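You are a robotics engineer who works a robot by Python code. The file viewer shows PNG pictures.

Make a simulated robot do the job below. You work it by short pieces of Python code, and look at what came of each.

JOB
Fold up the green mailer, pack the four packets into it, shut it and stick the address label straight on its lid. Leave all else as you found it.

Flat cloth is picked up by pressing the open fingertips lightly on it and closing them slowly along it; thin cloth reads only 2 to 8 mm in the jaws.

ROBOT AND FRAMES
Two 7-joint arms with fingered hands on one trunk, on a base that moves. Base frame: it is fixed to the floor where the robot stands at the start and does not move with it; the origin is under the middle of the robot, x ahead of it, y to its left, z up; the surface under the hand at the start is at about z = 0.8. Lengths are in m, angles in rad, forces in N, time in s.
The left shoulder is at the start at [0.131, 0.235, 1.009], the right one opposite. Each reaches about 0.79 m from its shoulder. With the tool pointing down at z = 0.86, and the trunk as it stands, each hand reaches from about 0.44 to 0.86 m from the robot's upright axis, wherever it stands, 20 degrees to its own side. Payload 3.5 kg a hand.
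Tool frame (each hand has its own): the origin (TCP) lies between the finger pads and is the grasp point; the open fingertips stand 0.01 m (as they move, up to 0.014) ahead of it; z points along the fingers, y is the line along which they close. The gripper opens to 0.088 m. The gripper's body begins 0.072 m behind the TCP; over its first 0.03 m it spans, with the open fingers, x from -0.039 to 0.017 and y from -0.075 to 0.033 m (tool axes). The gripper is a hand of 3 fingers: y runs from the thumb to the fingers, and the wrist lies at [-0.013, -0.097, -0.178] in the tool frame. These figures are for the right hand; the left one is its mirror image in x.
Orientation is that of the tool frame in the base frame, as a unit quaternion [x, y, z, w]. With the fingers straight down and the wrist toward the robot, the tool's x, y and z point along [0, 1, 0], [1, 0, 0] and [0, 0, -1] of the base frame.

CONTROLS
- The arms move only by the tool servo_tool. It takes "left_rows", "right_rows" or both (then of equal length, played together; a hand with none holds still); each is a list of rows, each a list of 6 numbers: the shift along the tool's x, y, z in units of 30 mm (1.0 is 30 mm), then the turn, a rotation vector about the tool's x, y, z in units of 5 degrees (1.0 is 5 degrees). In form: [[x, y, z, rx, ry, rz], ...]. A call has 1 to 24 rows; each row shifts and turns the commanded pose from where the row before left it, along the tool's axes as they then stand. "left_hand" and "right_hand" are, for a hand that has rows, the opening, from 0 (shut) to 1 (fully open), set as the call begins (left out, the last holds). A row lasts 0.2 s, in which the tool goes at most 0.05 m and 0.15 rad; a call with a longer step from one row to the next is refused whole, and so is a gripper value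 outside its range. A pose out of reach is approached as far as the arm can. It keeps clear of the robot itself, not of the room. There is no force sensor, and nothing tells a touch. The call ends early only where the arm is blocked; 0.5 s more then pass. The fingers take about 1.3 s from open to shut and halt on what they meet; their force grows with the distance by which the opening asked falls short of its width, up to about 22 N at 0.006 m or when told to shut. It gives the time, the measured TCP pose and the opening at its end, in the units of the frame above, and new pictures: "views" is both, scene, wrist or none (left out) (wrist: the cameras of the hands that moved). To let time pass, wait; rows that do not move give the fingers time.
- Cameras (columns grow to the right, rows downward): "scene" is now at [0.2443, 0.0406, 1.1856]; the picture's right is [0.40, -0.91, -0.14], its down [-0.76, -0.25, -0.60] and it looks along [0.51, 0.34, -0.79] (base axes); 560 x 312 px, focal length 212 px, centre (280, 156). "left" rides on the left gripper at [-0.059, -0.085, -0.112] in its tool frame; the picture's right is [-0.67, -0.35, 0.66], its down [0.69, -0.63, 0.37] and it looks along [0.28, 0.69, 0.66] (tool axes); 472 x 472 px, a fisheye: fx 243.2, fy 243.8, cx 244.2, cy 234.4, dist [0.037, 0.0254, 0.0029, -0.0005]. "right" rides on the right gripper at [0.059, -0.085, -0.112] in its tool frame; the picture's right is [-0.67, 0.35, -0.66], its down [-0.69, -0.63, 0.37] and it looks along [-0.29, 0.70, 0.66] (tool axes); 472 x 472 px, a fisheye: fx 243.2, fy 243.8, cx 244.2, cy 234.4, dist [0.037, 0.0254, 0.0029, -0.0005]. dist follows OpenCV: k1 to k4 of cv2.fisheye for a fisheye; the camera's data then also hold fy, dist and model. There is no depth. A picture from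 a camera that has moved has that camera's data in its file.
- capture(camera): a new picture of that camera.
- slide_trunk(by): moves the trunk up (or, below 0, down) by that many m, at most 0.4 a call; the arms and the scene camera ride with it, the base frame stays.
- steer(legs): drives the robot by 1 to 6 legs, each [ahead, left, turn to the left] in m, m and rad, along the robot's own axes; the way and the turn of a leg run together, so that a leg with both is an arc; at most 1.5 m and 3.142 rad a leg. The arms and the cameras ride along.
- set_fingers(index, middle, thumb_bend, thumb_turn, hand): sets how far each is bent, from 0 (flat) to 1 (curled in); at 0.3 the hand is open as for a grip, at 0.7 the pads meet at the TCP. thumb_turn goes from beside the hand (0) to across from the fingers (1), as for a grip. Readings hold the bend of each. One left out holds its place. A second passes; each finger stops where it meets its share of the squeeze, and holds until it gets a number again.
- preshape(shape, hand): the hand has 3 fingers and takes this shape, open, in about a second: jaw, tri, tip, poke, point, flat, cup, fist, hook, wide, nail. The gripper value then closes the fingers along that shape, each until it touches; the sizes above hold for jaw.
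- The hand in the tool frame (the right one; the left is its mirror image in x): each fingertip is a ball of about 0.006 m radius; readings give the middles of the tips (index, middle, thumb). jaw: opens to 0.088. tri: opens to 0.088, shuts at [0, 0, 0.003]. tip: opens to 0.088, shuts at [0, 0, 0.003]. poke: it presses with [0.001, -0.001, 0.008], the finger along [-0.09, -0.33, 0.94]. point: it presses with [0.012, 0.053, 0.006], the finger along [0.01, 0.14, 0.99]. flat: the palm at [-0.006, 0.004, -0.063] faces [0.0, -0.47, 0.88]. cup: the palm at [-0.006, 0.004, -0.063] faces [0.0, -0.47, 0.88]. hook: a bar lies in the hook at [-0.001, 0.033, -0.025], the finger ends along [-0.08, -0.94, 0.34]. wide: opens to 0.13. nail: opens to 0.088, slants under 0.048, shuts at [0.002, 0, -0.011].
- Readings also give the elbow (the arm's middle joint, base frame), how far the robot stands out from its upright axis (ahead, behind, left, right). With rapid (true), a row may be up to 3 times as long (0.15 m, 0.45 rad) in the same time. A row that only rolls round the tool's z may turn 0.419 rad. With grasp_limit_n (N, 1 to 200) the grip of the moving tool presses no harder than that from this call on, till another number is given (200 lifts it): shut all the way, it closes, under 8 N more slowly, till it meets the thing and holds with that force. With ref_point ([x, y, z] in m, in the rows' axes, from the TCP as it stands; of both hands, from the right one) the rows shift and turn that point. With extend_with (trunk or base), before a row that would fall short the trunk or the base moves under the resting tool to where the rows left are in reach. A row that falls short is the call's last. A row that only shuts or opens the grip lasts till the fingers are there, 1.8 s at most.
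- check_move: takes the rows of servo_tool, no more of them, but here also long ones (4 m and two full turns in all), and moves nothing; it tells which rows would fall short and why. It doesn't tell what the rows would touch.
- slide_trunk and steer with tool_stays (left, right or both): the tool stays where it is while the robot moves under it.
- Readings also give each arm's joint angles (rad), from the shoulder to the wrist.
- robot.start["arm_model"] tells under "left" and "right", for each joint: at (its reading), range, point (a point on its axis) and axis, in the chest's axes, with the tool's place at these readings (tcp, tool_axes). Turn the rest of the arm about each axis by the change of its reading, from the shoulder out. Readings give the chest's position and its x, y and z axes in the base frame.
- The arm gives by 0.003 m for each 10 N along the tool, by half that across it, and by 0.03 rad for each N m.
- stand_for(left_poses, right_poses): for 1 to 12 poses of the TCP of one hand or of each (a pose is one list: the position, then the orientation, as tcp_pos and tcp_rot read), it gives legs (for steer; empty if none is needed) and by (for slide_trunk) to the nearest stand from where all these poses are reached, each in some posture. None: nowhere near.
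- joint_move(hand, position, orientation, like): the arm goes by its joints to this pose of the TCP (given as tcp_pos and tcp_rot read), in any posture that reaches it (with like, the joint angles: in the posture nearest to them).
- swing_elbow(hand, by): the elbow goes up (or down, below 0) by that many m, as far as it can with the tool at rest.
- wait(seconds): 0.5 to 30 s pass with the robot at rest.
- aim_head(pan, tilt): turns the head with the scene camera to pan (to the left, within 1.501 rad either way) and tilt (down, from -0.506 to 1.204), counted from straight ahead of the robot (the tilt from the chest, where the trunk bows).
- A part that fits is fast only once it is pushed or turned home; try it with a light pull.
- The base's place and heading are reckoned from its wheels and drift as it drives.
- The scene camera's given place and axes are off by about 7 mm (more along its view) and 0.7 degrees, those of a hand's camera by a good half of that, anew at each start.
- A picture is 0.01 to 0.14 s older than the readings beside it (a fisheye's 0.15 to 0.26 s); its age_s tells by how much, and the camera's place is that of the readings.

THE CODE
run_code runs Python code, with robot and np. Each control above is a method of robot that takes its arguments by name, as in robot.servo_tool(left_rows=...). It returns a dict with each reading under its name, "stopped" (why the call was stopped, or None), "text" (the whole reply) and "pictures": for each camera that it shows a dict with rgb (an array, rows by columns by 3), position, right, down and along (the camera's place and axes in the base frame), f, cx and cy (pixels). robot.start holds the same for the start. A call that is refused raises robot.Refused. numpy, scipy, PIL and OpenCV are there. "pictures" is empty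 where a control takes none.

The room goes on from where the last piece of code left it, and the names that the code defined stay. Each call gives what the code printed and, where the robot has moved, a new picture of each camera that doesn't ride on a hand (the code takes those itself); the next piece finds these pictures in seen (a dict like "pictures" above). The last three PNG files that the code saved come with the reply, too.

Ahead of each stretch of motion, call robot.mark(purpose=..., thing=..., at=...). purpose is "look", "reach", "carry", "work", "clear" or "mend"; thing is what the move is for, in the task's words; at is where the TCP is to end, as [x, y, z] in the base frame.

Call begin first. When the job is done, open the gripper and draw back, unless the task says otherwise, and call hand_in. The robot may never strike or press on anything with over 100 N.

Request:
begin()

```text
The code runs in /workdir/runs/start0.
t: 0.0
left_tcp_pos: [0.387, 0.2625, 1.0582]
left_tcp_rot: [0.707, 0.707, 0.0, 0.0]
left_gripper_width: 0.0877
left_shape: jaw
left_bend: [0.3, 0.3, 0.3, 0.97]
left_fingertips: [[-0.0054, 0.0486, 0.0025], [0.0089, 0.0498, 0.0029], [0.0009, -0.0499, 0.0017]]
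left_joint angles: [1.573, 1.82, -0.269, 2.353, 2.583, -2.089, 1.808]
left_elbow: [0.1895, 0.5133, 1.109]
right_tcp_pos: [0.4557, -0.1231, 1.0969]
right_tcp_rot: [0.707, 0.707, 0.0, 0.0]
right_gripper_width: 0.0874
right_shape: jaw
right_bend: [0.3, 0.3, 0.3, 0.97]
right_fingertips: [[0.0056, 0.0492, 0.0022], [-0.0088, 0.0504, 0.0033], [0.0003, -0.05, 0.0013]]
right_joint angles: [2.424, 1.262, -1.171, 2.065, 2.431, -2.114, 2.087]
right_elbow: [0.3079, -0.4042, 1.1897]
trunk travel left (down, up): [-0.1, 0.355]
robot x, y, heading: [0.0001, -0.0015, 0.003]
stands out: [0.519, 0.241, 0.578, 0.469]
chest position: [0.0702, -0.0004, 1.0082]
chest axes: [[0.945, -0.0002, -0.3271], [0.0, 1.0, -0.0006], [0.3271, 0.0005, 0.945]]
head pan, tilt: [0.436, 0.621]
at 0 s; pictures: scene
```

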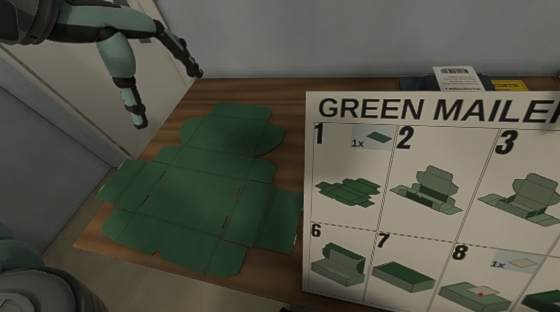

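```python
from PIL import Image
import cv2, json
print({k:(v if k not in('pictures','text') else None) for k,v in robot.start.items()})
def save(p,name,s=2):
    im=Image.fromarray(p['rgb']); im=im.resize((im.width*s,im.height*s),Image.LANCZOS); im.save(name)
for c in ['scene','left','right']:
    r=robot.capture(camera=c)
    p=r['pictures'][c]
    print(c,{k:v for k,v in p.items() if k!='rgb'})
    save(p,c+'.png',3 if c=='scene' else 2)
```

```text
{'stopped': None, 'text': None, 't': 0.0, 'left_tcp_pos': [0.387, 0.2625, 1.0582], 'left_tcp_rot': [0.707, 0.707, 0.0, 0.0], 'left_gripper_width': 0.0877, 'left_shape': 'jaw', 'left_bend': [0.3, 0.3, 0.3, 0.97], 'left_fingertips': [[-0.0054, 0.0486, 0.0025], [0.0089, 0.0498, 0.0029], [0.0009, -0.0499, 0.0017]], 'left_joint angles': [1.573, 1.82, -0.269, 2.353, 2.583, -2.089, 1.808], 'left_elbow': [0.1895, 0.5133, 1.109], 'right_tcp_pos': [0.4557, -0.1231, 1.0969], 'right_tcp_rot': [0.707, 0.707, 0.0, 0.0], 'right_gripper_width': 0.0874, 'right_shape': 'jaw', 'right_bend': [0.3, 0.3, 0.3, 0.97], 'right_fingertips': [[0.0056, 0.0492, 0.0022], [-0.0088, 0.0504, 0.0033], [0.0003, -0.05, 0.0013]], 'right_joint angles': [2.424, 1.262, -1.171, 2.065, 2.431, -2.114, 2.087], 'right_elbow': [0.3079, -0.4042, 1.1897], 'trunk travel left (down, up)': [-0.1, 0.355], 'robot x, y, heading': [0.0001, -0.0015, 0.003], 'stands out': [0.519, 0.241, 0.578, 0.469], 'chest position': [0.0702, -0.0004, 1.0082], 'chest axes': [[0.945, -0.0002, -0.3271], [0.0, 1.0, -0.0006], [0.3271, 0.0005, 0.945]], 'head pan, tilt': [0.436, 0.621], 'pictures': None, 'arm_model': {'left': {'at': [1.57202, 1.82108, -0.26965, 2.35253, 2.58239, -2.08846, 1.80764], 'range': [[-1.15192, 2.96706], [-0.40143, 2.56563], [-2.56563, 2.56563], [0.03491, 2.51327], [-2.86234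, 2.86234], [-2.86234, 2.86234], [-3.00197, 3.00197]], 'point': [[0.0359, 0.1724, 0.0004], [0.0558, 0.2339, 0.0195], [0.0601, 0.3201, 0.0463], [0.0779, 0.5126, 0.1352], [0.0981, 0.4452, 0.2004], [0.1275, 0.2735, 0.2865], [0.1732, 0.2735, 0.2559]], 'axis': [[0.0013, -0.9552, -0.296], [-0.0047, -0.296, 0.9552], [-0.0483, -0.954, -0.2959], [0.964, 0.033, -0.264], [-0.1516, 0.8836, -0.443], [-0.8838, 0.2032, -0.4214], [-0.8311, -0.0006, 0.5561]], 'slides': [False, False, False, False, False, False, False], 'tcp': [0.2775, 0.2609, 0.1505], 'tool_axes': [[-0.0003, 1.0, 0.0007], [0.9443, 0.0, 0.3291], [0.3291, 0.0007, -0.9443]]}, 'right': {'at': [2.42426, 1.26135, -1.17164, 2.06542, 2.43142, -2.11272, 2.08759], 'range': [[-1.15192, 2.96706], [-0.40143, 2.56563], [-2.56563, 2.56563], [0.03491, 2.51327], [-2.86234, 2.86234], [-2.86234, 2.86234], [-3.00197, 3.00197]], 'point': [[0.036, -0.1736, 0.0002], [0.049, -0.2307, 0.0336], [0.0828, -0.29, 0.0928], [0.1674, -0.4067, 0.2492], [0.1797, -0.3245, 0.2971], [0.1796, -0.136, 0.3449], [0.2253, -0.136, 0.3144]], 'axis': [[-0.0009, -0.9555, 0.295], [0.7559, -0.1938, -0.6253], [0.374, -0.6562, 0.6554], [-0.9053, -0.1049, 0.4116], [-0.0004, 0.9692, 0.2462], [0.834, 0.4279, 0.3483], [0.8315, 0.0005, -0.5556]], 'slides': [False, False, False, False, False, False, False], 'tcp': [0.3297, -0.1232, 0.209], 'tool_axes': [[-0.0003, 1.0, 0.0005], [0.9441, 0.0001, 0.3297], [0.3297, 0.0006, -0.9441]]}}}
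scene {'position': array([0.2443, 0.0406, 1.1856]), 'right': array([ 0.3994, -0.9064, -0.1377]), 'down': array([-0.7643, -0.2462, -0.596 ]), 'along': array([ 0.5063,  0.3433, -0.7911]), 'f': 211.6, 'cx': 280.0, 'cy': 156.0, 'age_s': 0.043}
left {'position': array([0.3017, 0.2028, 1.1689]), 'right': array([-0.3508, -0.6698, -0.6544]), 'down': array([-0.6297,  0.686 , -0.3646]), 'along': array([ 0.6931,  0.2842, -0.6624]), 'f': 243.2, 'cx': 244.2, 'cy': 234.4, 'fy': 243.8, 'dist': array([ 0.037 ,  0.0254,  0.0029, -0.0005]), 'model': 'fisheye', 'age_s': 0.226}
right {'position': array([ 0.3702, -0.0631,  1.2082]), 'right': array([ 0.3478, -0.6704,  0.6555]), 'down': array([-0.6302, -0.6848, -0.366 ]), 'along': array([ 0.6943, -0.2858, -0.6606]), 'f': 243.2, 'cx': 244.2, 'cy': 234.4, 'fy': 243.8, 'dist': array([ 0.037 ,  0.0254,  0.0029, -0.0005]), 'model': 'fisheye', 'age_s': 0.218}
at 0 s; pictures: scene.png, left.png, right.png
```

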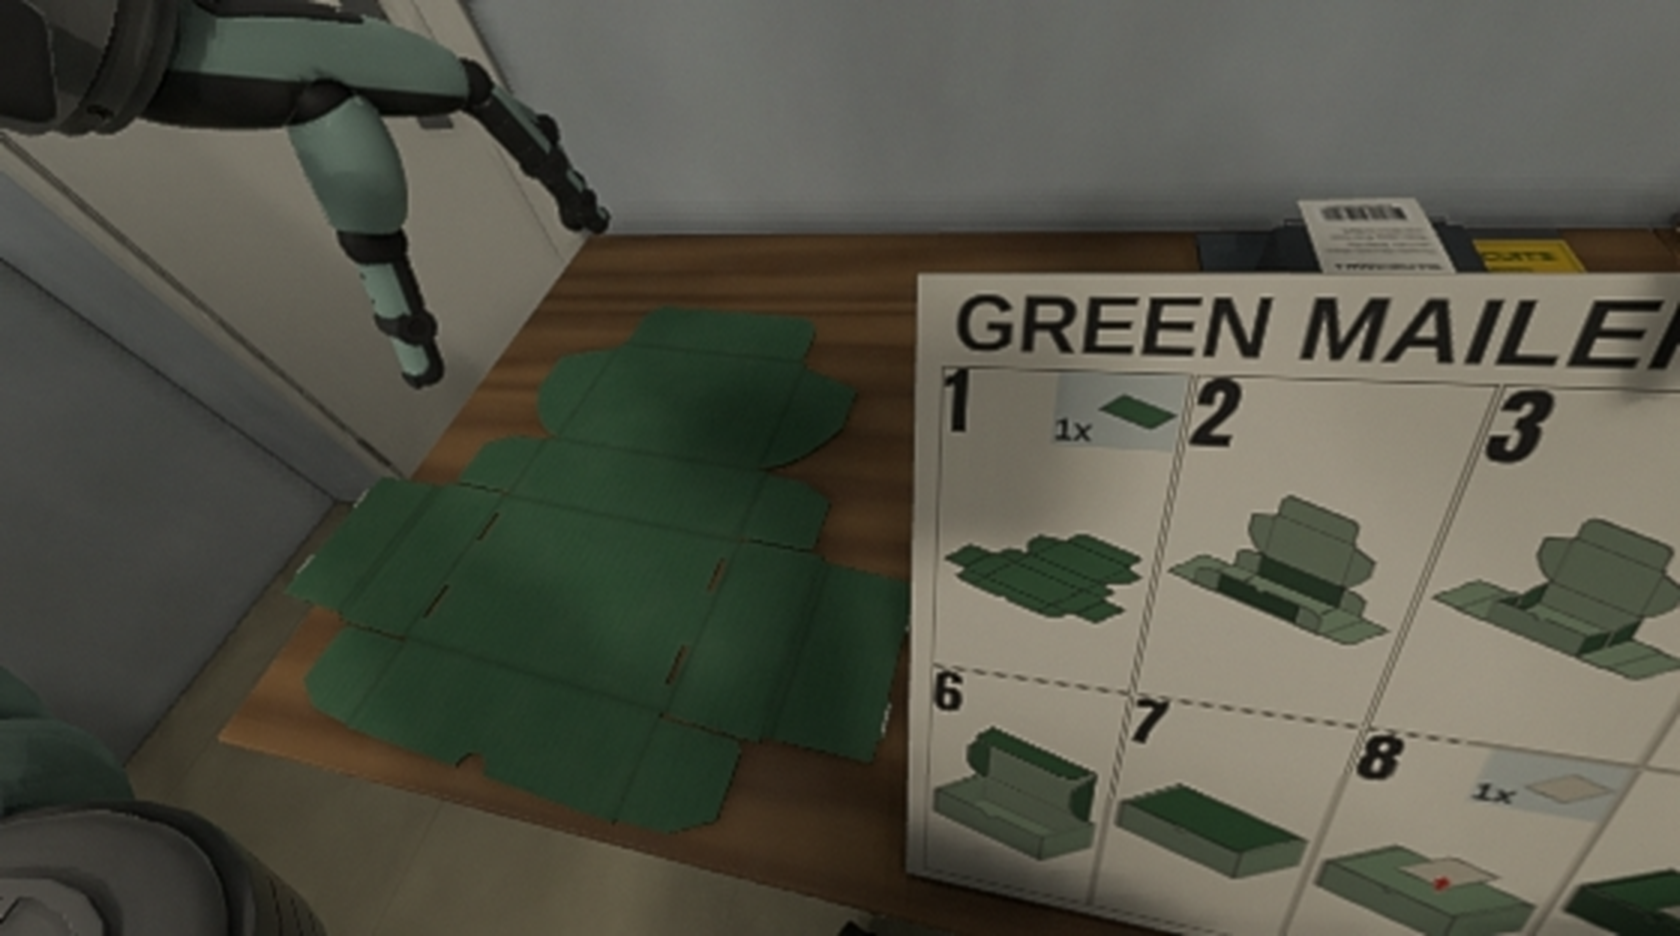

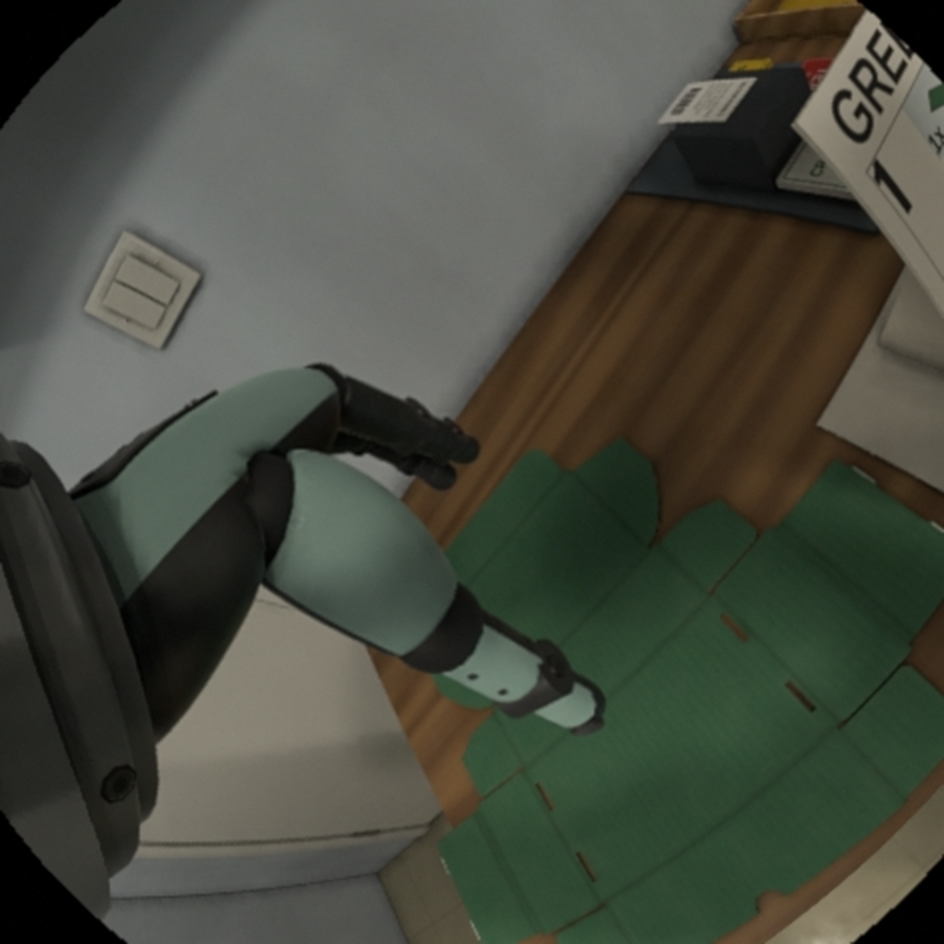

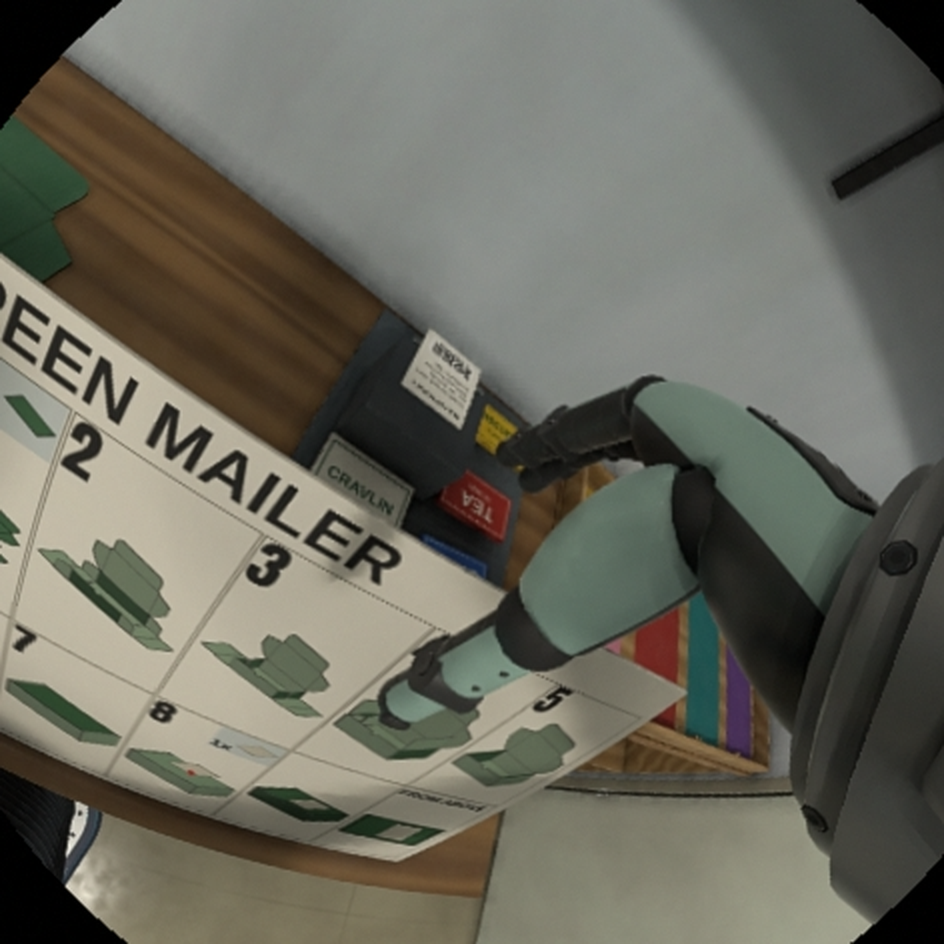

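```python
P={}
P['s0']=robot.start['pictures']['scene']
P['l0']=robot.capture(camera='left')['pictures']['left']
P['r0']=robot.capture(camera='right')['pictures']['right']
robot.mark(purpose='look',thing='instruction sheet',at=[0.4557,-0.1231,1.0969])
r=robot.aim_head(pan=-0.35,tilt=0.75)
P['s1']=r['pictures']['scene']; save(P['s1'],'s1.png',3)
print({k:v for k,v in P['s1'].items() if k!='rgb'})
```

```text
{'position': array([ 0.2384, -0.0299,  1.1751]), 'right': array([-0.3253, -0.9388,  0.1131]), 'down': array([-0.8443,  0.2346, -0.4817]), 'along': array([ 0.4257, -0.2522, -0.869 ]), 'f': 211.6, 'cx': 280.0, 'cy': 156.0, 'age_s': 0.034}
at 2 s; pictures: scene, s1.png
```

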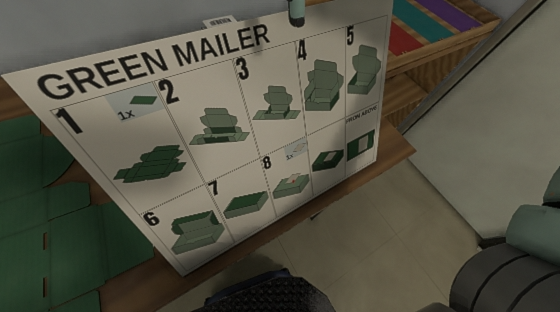

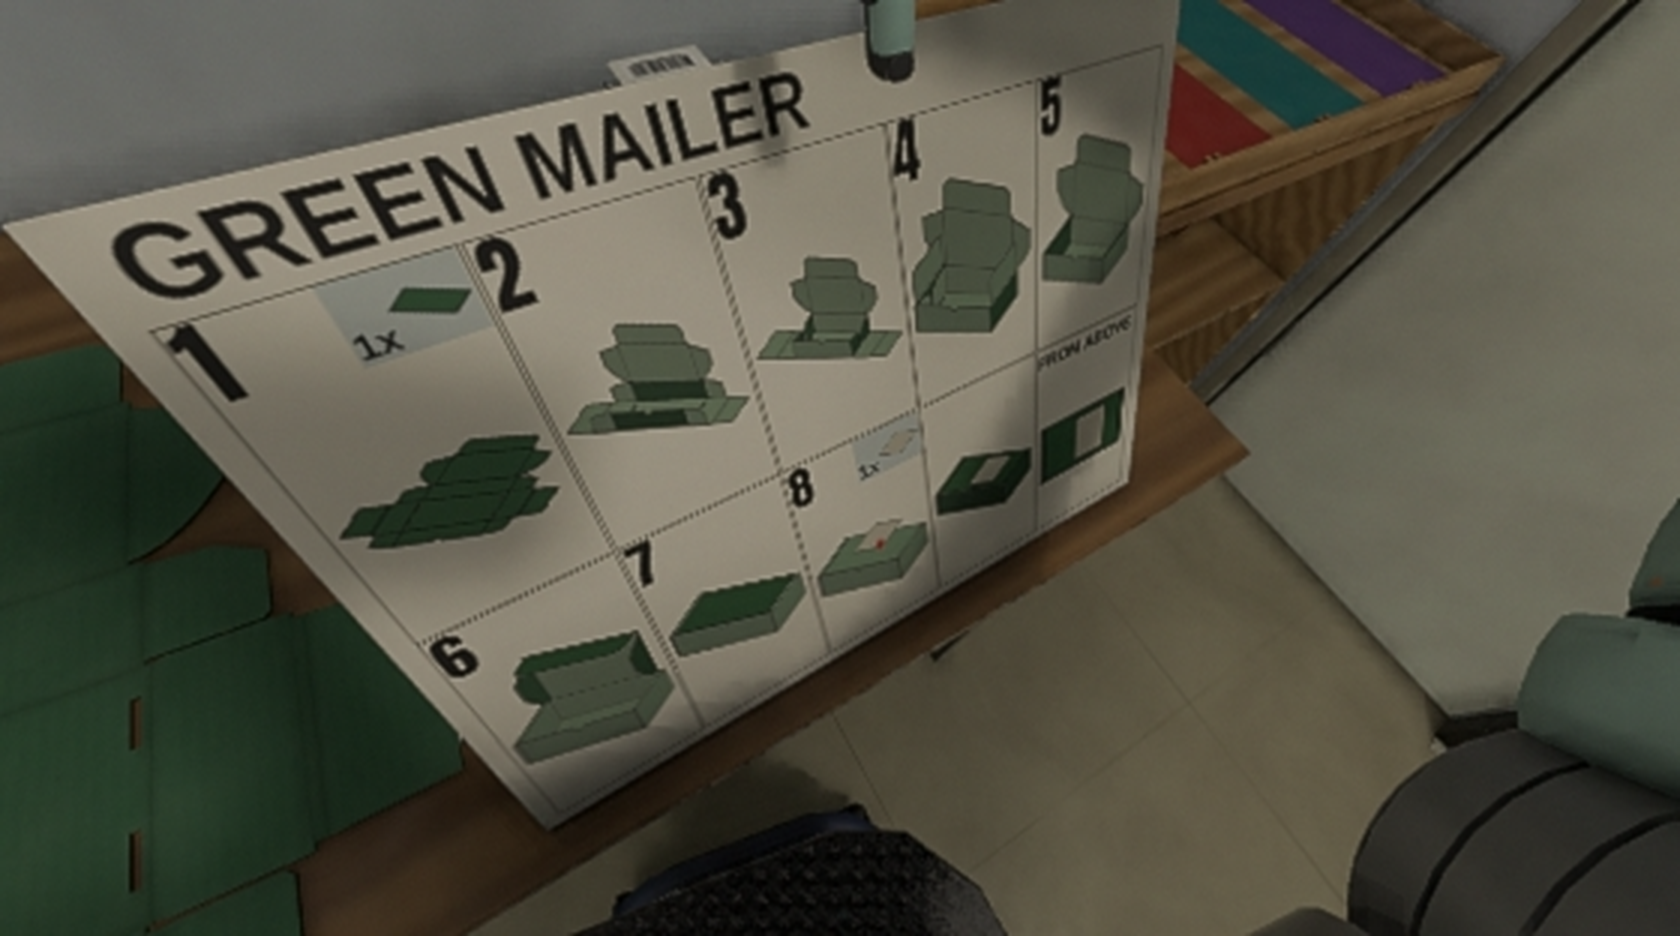

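```python
from scipy.spatial.transform import Rotation as Rot
def camR(p): return np.array([p['right'],p['down'],p['along']])
def proj(p,X):
    X=np.asarray(X,float); d=(X-p['position'])@camR(p).T
    if p.get('model')=='fisheye':
        r=np.hypot(d[...,0],d[...,1])+1e-12; th=np.arctan2(r,d[...,2]); k=p['dist']
        td=th*(1+k[0]*th**2+k[1]*th**4+k[2]*th**6+k[3]*th**8)
        return np.stack([p['cx']+p['f']*td*d[...,0]/r,p['cy']+p['fy']*td*d[...,1]/r],-1)
    z=np.where(d[...,2]>1e-4,d[...,2],1e-4)
    return np.stack([p['cx']+p['f']*d[...,0]/z,p['cy']+p['f']*d[...,1]/z],-1)
def ray(p,u,v):
    if p.get('model')=='fisheye':
        x=(u-p['cx'])/p['f']; y=(v-p['cy'])/p['fy']; td=np.hypot(x,y)+1e-12; th=td; k=p['dist']
        for i in range(30): th=td/(1+k[0]*th**2+k[1]*th**4+k[2]*th**6+k[3]*th**8)
        d=np.array([np.sin(th)*x/td,np.sin(th)*y/td,np.cos(th)])
    else:
        d=np.array([(u-p['cx'])/p['f'],(v-p['cy'])/p['f'],1]); d/=np.linalg.norm(d)
    return d@camR(p)
def onz(p,u,v,z):
    d=ray(p,u,v); return p['position']+d*(z-p['position'][2])/d[2]
def tri(obs):
    A=np.zeros((3,3));b=np.zeros(3)
    for p,u,v in obs:
        d=ray(p,u,v); M=np.eye(3)-np.outer(d,d); A+=M; b+=M@p['position']
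    X=np.linalg.solve(A,b)
    return X,[np.round(proj(p,X)-[u,v],1) for p,u,v in obs]
def warp(p,X):
    uv=proj(p,X).astype(np.float32)
    return cv2.remap(p['rgb'],uv[...,0],uv[...,1],cv2.INTER_CUBIC)
def bright(im,g=0.6): return (255*(im/255.)**g).astype(np.uint8)
def top(p,z,x0,x1,y0,y1,res=0.001,grid=0.05):
    xs=np.arange(x1,x0,-res); ys=np.arange(y1,y0,-res)
    X=np.stack(list(np.meshgrid(xs,ys,indexing='ij'))+[np.full((len(xs),len(ys)),z)],-1)
    im=bright(warp(p,X)).copy()
    if grid:
        for x in np.arange(np.ceil(x0/grid)*grid,x1,grid):
            i=int(round((x1-x)/res)); cv2.line(im,(0,i),(12,i),(255,255,0),1); cv2.putText(im,'%.2f'%x,(14,i+4),0,0.4,(255,255,0),1)
            for y in np.arange(np.ceil(y0/grid)*grid,y1,grid):
                j=int(round((y1-y)/res)); cv2.drawMarker(im,(j,i),(255,255,0),cv2.MARKER_CROSS,5,1)
        for y in np.arange(np.ceil(y0/grid)*grid,y1,grid):
            j=int(round((y1-y)/res)); cv2.putText(im,'%.2f'%y,(j-14,12),0,0.4,(255,255,0),1)
    return im
# sheet homography
src=np.float32([[150,330],[1163,45],[1123,478],[560,812]])/3
dst=np.float32([[0,0],[1800,0],[1800,900],[0,900]])
H=cv2.getPerspectiveTransform(src,dst)
Image.fromarray(bright(cv2.warpPerspective(P['s1']['rgb'],H,(1800,900),flags=cv2.INTER_CUBIC))).save('sheet.png')
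Image.fromarray(top(P['s0'],0.8,0.1,0.9,-0.2,0.8)).save('t0.png')
Image.fromarray(top(P['l0'],0.8,0.1,0.9,-0.2,0.8)).save('t1.png')
```

```text
at 2 s; pictures: sheet.png, t0.png, t1.png
```

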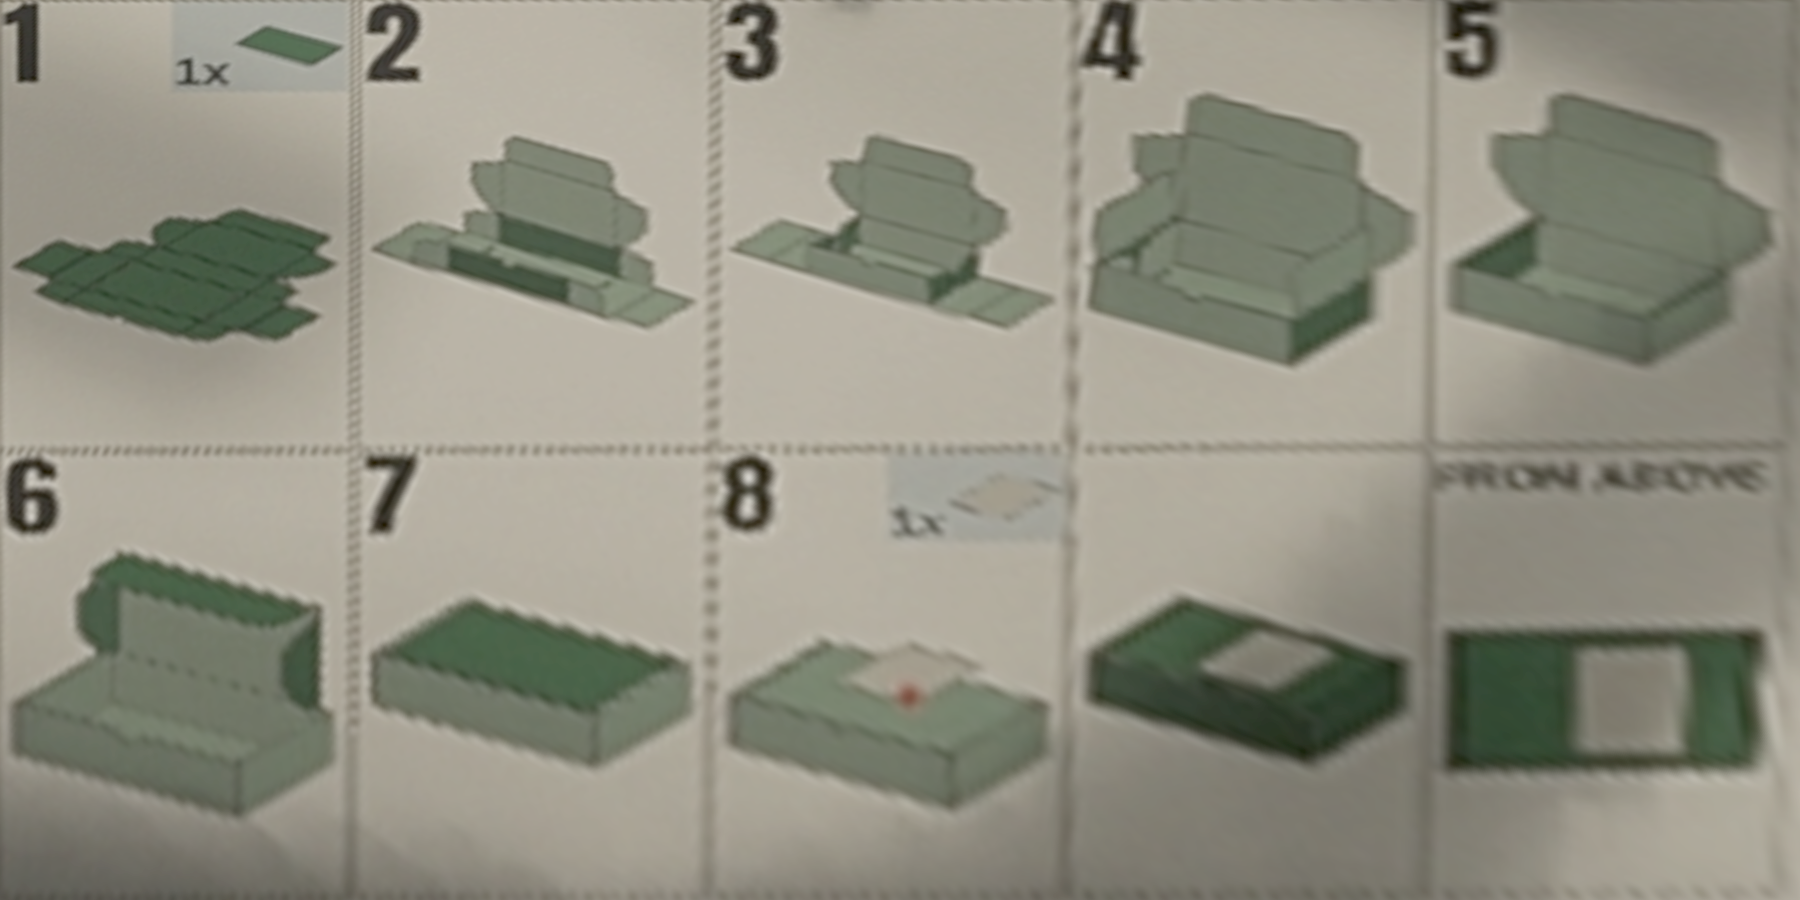

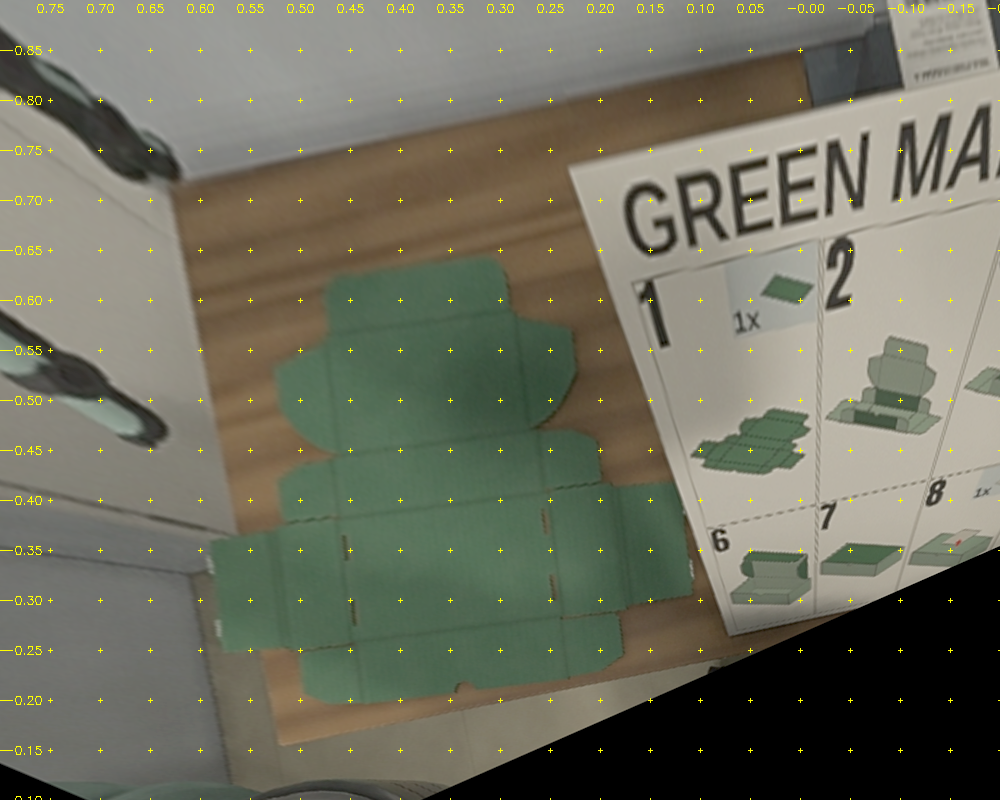

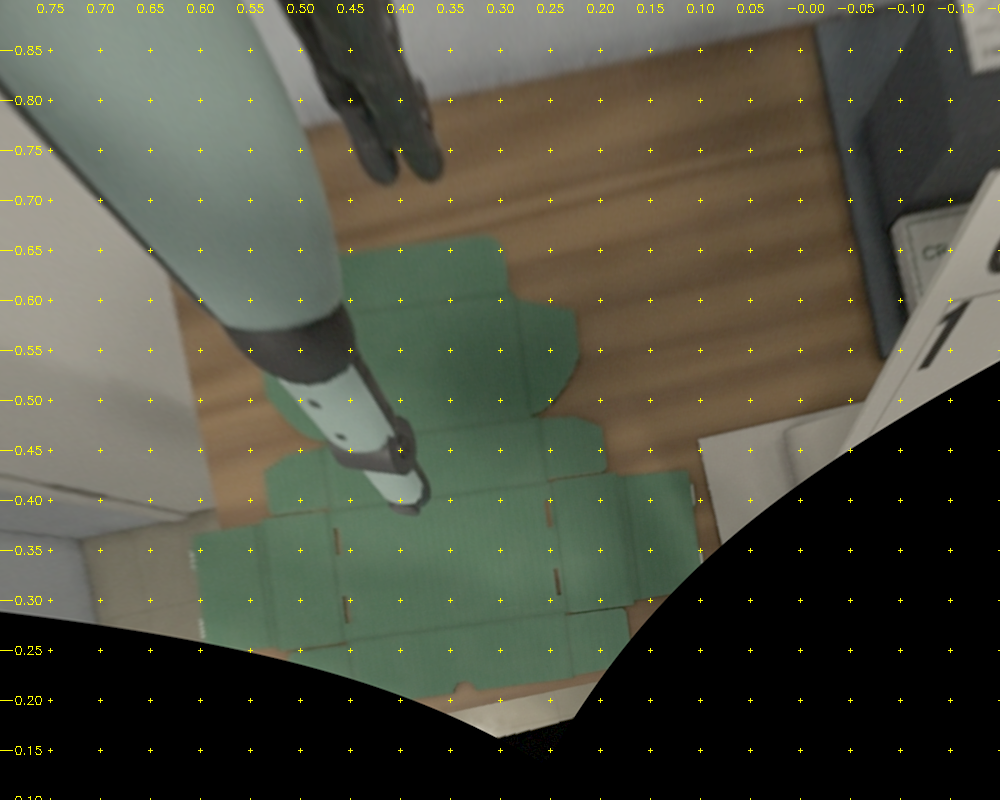

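```python
robot.mark(purpose='look',thing='green mailer',at=[0.387,0.2625,1.0582])
r=robot.aim_head(pan=1.1,tilt=0.85)
P['s2']=r['pictures']['scene']
Image.fromarray(bright(P['s2']['rgb'])).resize((1680,936),Image.BICUBIC).save('s2.png')
print({k:v for k,v in P['s2'].items() if k!='rgb'})
Image.fromarray(top(P['s2'],0.8,0.1,0.75,0.0,0.7,res=0.0006)).save('t0.png')
```

```text
{'position': array([0.1926, 0.0751, 1.1817]), 'right': array([ 0.8417, -0.4548, -0.291 ]), 'down': array([-0.5386, -0.6698, -0.5112]), 'along': array([ 0.0376,  0.587 , -0.8087]), 'f': 211.6, 'cx': 280.0, 'cy': 156.0, 'age_s': 0.043}
at 3 s; pictures: scene, s2.png, t0.png
```

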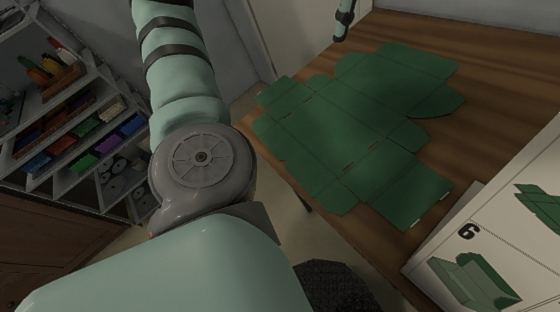

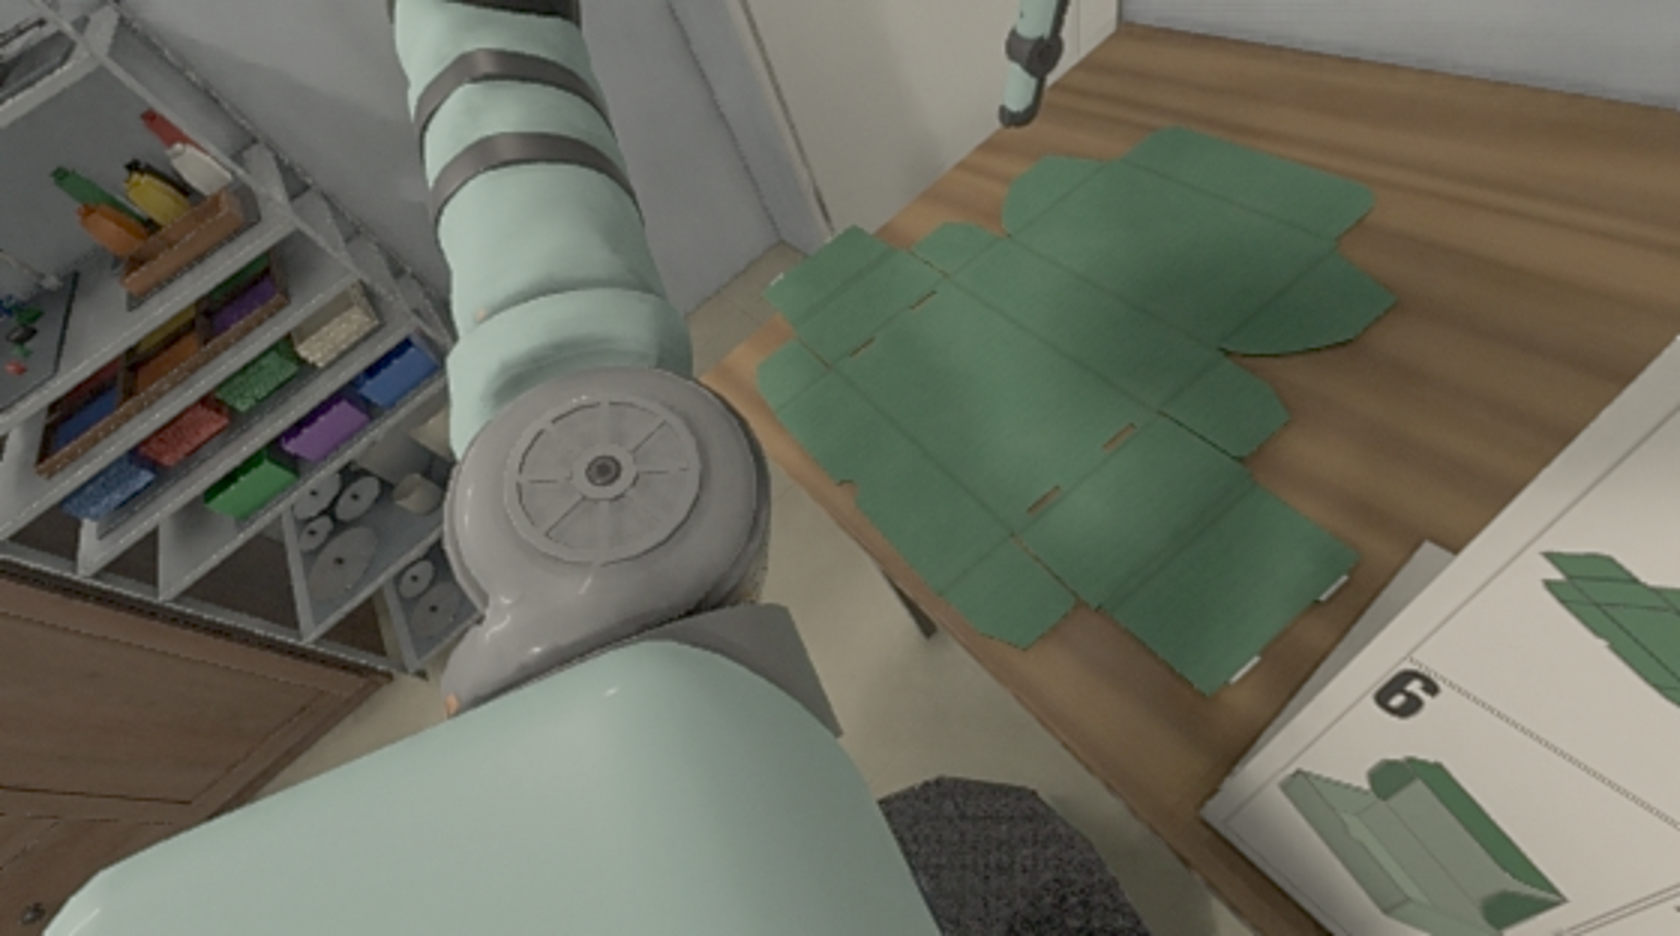

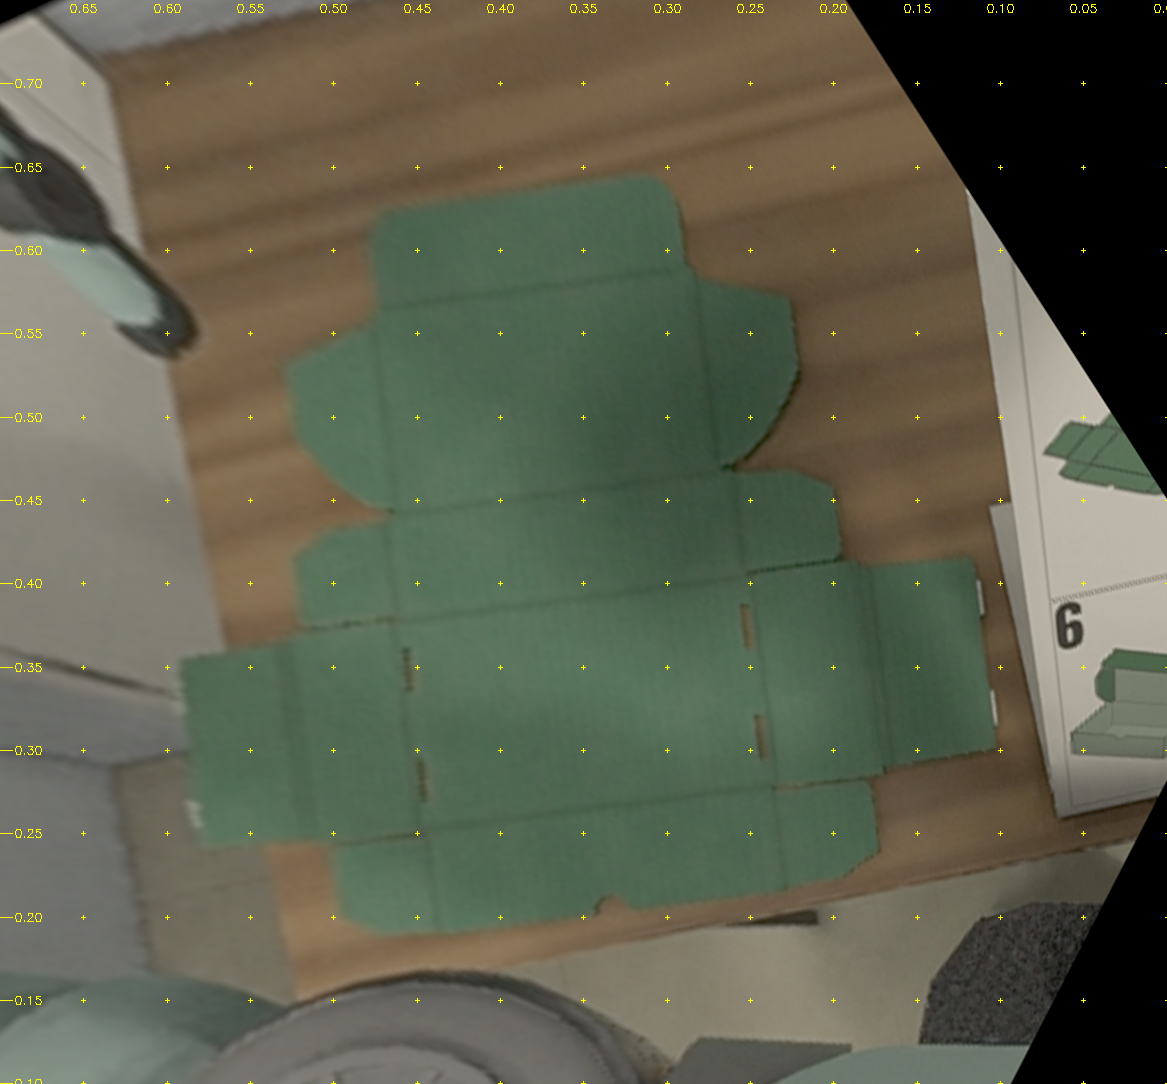

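```python
def crop(p,u0,v0,u1,v1,s,name,g=0.6,step=20):
    im=bright(p['rgb'],g)
    M=np.float32([[s,0,-u0*s],[0,s,-v0*s]])
    o=cv2.warpAffine(im,M,(int((u1-u0)*s),int((v1-v0)*s)),flags=cv2.INTER_CUBIC)
    for u in range(int(np.ceil(u0/step))*step,int(u1),step):
        cv2.line(o,(int((u-u0)*s),0),(int((u-u0)*s),8),(255,255,0),1); cv2.putText(o,str(u),(int((u-u0)*s)-12,20),0,0.4,(255,255,0),1)
    for v in range(int(np.ceil(v0/step))*step,int(v1),step):
        cv2.line(o,(0,int((v-v0)*s)),(8,int((v-v0)*s)),(255,255,0),1); cv2.putText(o,str(v),(10,int((v-v0)*s)+4),0,0.4,(255,255,0),1)
    if name: Image.fromarray(o).save(name)
    return o
crop(P['s0'],80,90,320,290,5,'a.png')
crop(P['s2'],240,30,480,240,5,'b.png')
crop(P['l0'],200,200,472,472,4,'c.png');
```

```text
at 3 s; pictures: a.png, b.png, c.png
```

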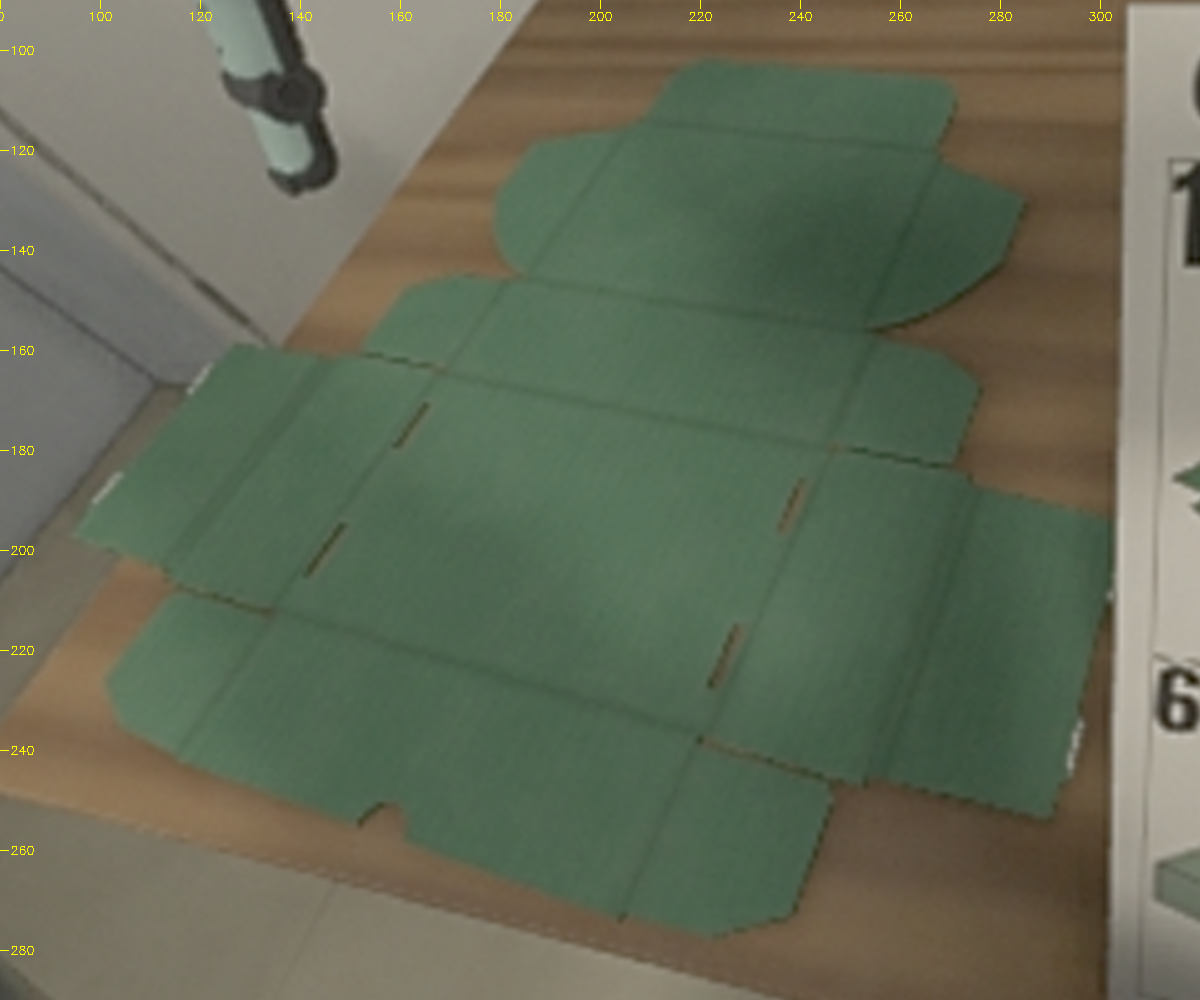

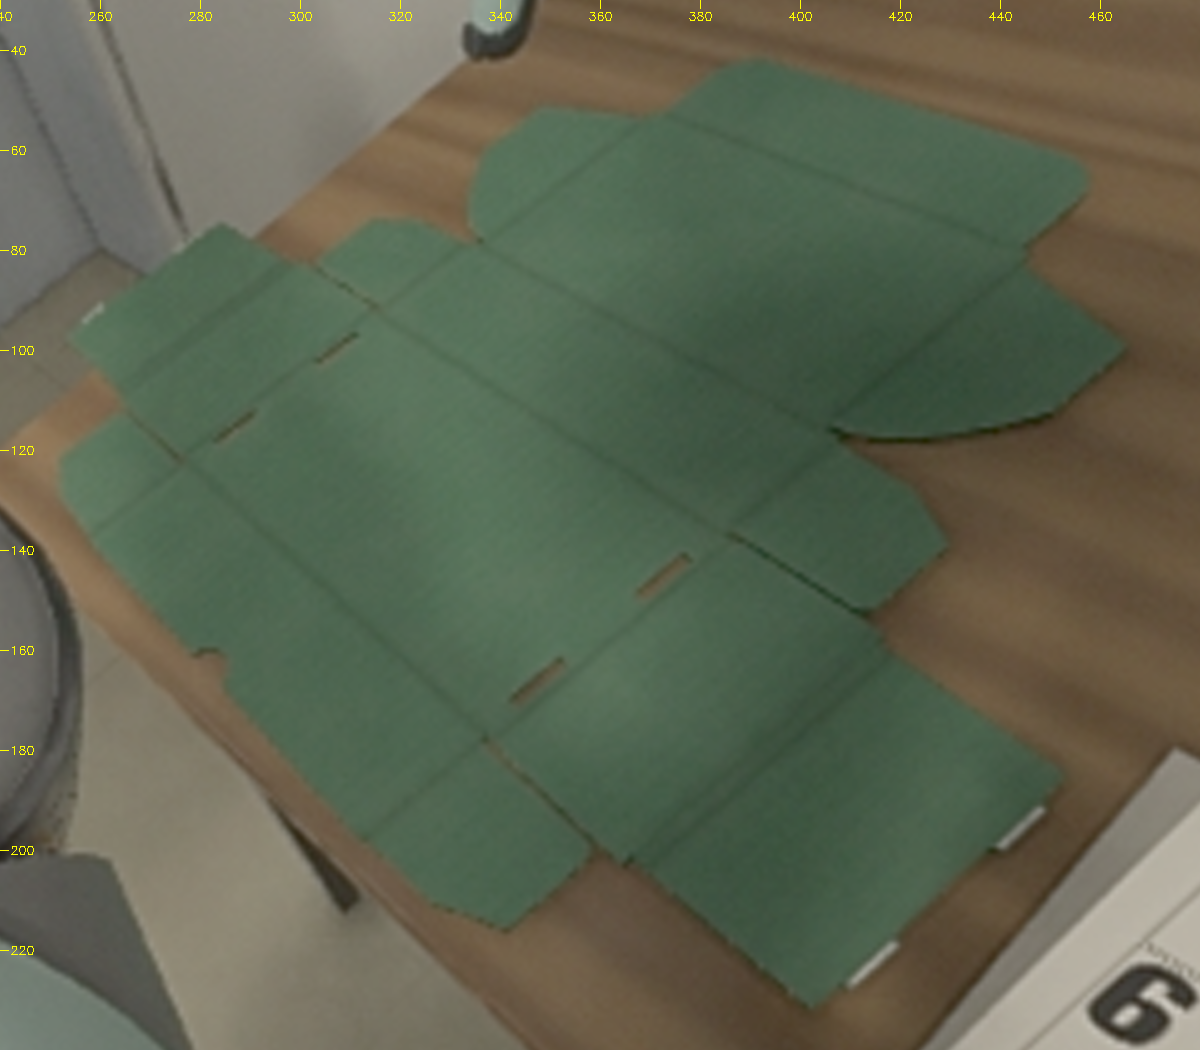

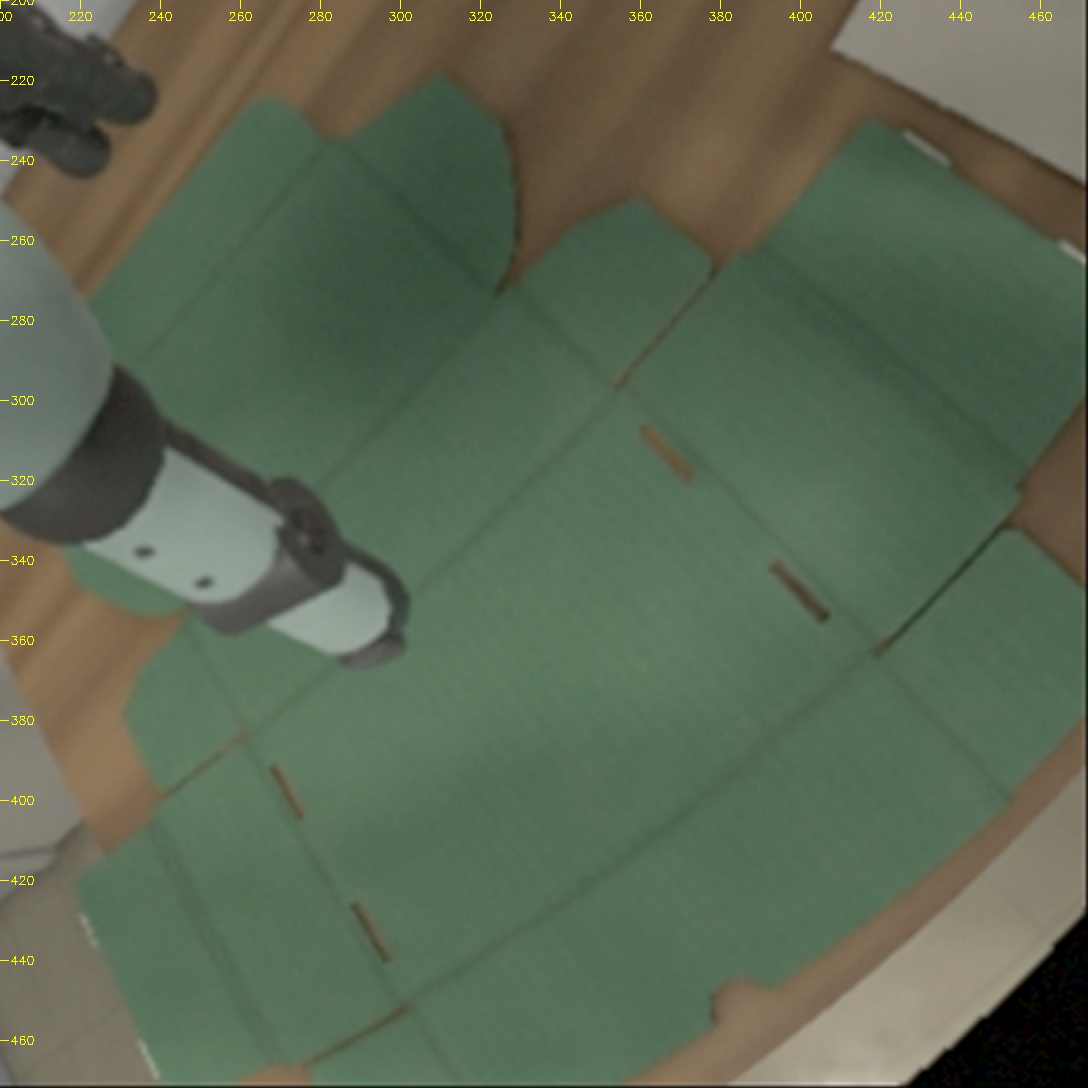

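```python
pts={'BL':[(445,369),(380,309),(246,737)],'BR':[(830,447),(727,535),(617,387)],'FR':[(700,740),(486,739),(876,655)],'FL':[(272,613),(183,462),(409,1008)],
'sRB':[(792,506),(664,577),(667,453)],'sRF':[(725,657),(539,681),(799,591)],'sLB':[(412,425),(337,348),(287,792)],'sLF':[(325,550),(235,427),(372,931)],
'iRB':[None,(1065,773),(870,117)],'iRF':[(1050,818),(812,1007),None],'iLB':[(238,343),(222,222),(73,885)],'iLF':[(75,537),(65,338),None],
'wingR':[(1027,202),(1127,347),(440,70)],'lidbackR':[(865,331),(832,430),(497,293)],'lidflapR':[(937,153),(1025,250),(330,140)],'ftopR':[(622,918),(363,840),(1012,803)],
'earBR':[(955,467),(870,612),(714,268)],'earFR':[(833,790),(595,848),(1008,525)],'notch':[(385,804),(210,650),(740,981)],'oRF':[(865,786),(625,866),(1024,495)],'oRB':[(971,474),(885,632),(735,253)]}
def conv(i,q): return [(P['s0'],80+q[0]/5,90+q[1]/5),(P['s2'],240+q[0]/5,30+q[1]/5),(P['l0'],200+q[0]/4,200+q[1]/4)][i]
for k,v in pts.items():
    X,e=tri([conv(i,q) for i,q in enumerate(v) if q]); print(k,X.round(4),e)
```

```text
BL [0.3962 0.4962 0.7673] [array([0.5, 0.1]), array([ 0. , -0.3]), array([-0. ,  0.5])]
BR [0.4153 0.2563 0.7909] [array([ 1.4, -0.4]), array([ 2.1, -1.4]), array([1.1, 4.5])]
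FR [0.2823 0.2374 0.7968] [array([1.2, 0.8]), array([ 1.5, -1.3]), array([0.2, 3.1])]
FL [0.255  0.4675 0.7787] [array([-0.3,  1.1]), array([ 0.1, -0.7]), array([-0.2, -0.6])]
sRB [0.3824 0.2555 0.7935] [array([ 1.7, -0.1]), array([ 1.7, -1.6]), array([0.9, 4.3])]
sRF [0.3141 0.2462 0.7953] [array([1.5, 0.3]), array([ 1.6, -1.3]), array([0.5, 3.9])]
sLB [0.3621 0.4866 0.7687] [array([ 0.7, -0. ]), array([ 0.1, -0.3]), array([-0.1,  0.9])]
sLF [0.2895 0.4724 0.7737] [array([0.2, 0.6]), array([ 0.3, -0.4]), array([-0.3,  0.4])]
iRB [0.4256 0.1154 0.7945] [array([ 4.8, -0.8]), array([1. , 4.2])]
iRF [0.3049 0.1058 0.7972] [array([0.9, 1.7]), array([-0.2, -2. ])]
iLB [0.3743 0.6589 0.7513] [array([-0.3, -0.1]), array([-0.6,  0. ]), array([ 0.5, -1. ])]
iLF [0.2493 0.6774 0.7244] [array([ 0.2, -0.1]), array([-0.2,  0. ])]
wingR [0.5775 0.2273 0.7998] [array([ 1.3, -2.2]), array([ 2.2, -1.9]), array([3. , 4.9])]
lidbackR [0.4802 0.2717 0.7912] [array([ 1.7, -1.1]), array([ 1.1, -1.7]), array([1.8, 4.2])]
lidflapR [0.5999 0.2909 0.7955] [array([ 1.1, -1.8]), array([ 1.3, -1.5]), array([2.4, 3.8])]
ftopR [0.2205 0.2287 0.8003] [array([0.4, 1.7]), array([ 1.6, -1.2]), array([-0.3,  2.1])]
earBR [0.4249 0.1976 0.794 ] [array([ 1.4, -1. ]), array([ 1.6, -1.2]), array([1.5, 4.2])]
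earFR [0.2868 0.1791 0.8014] [array([1.8, 0.1]), array([ 2.1, -1.5]), array([1. , 4.9])]
notch [0.2149 0.3334 0.8059] [array([-0.3,  2. ]), array([ 2.9, -0.7]), array([-1.2,  3.7])]
oRF [0.2913 0.1689 0.801 ] [array([1.6, 0.8]), array([ 2.2, -1.8]), array([0.8, 4.4])]
oRB [0.4225 0.1882 0.7959] [array([ 1.6, -0.7]), array([ 2. , -1.7]), array([1.6, 4.6])]
at 3 s; pictures: none, as the robot has not moved
```

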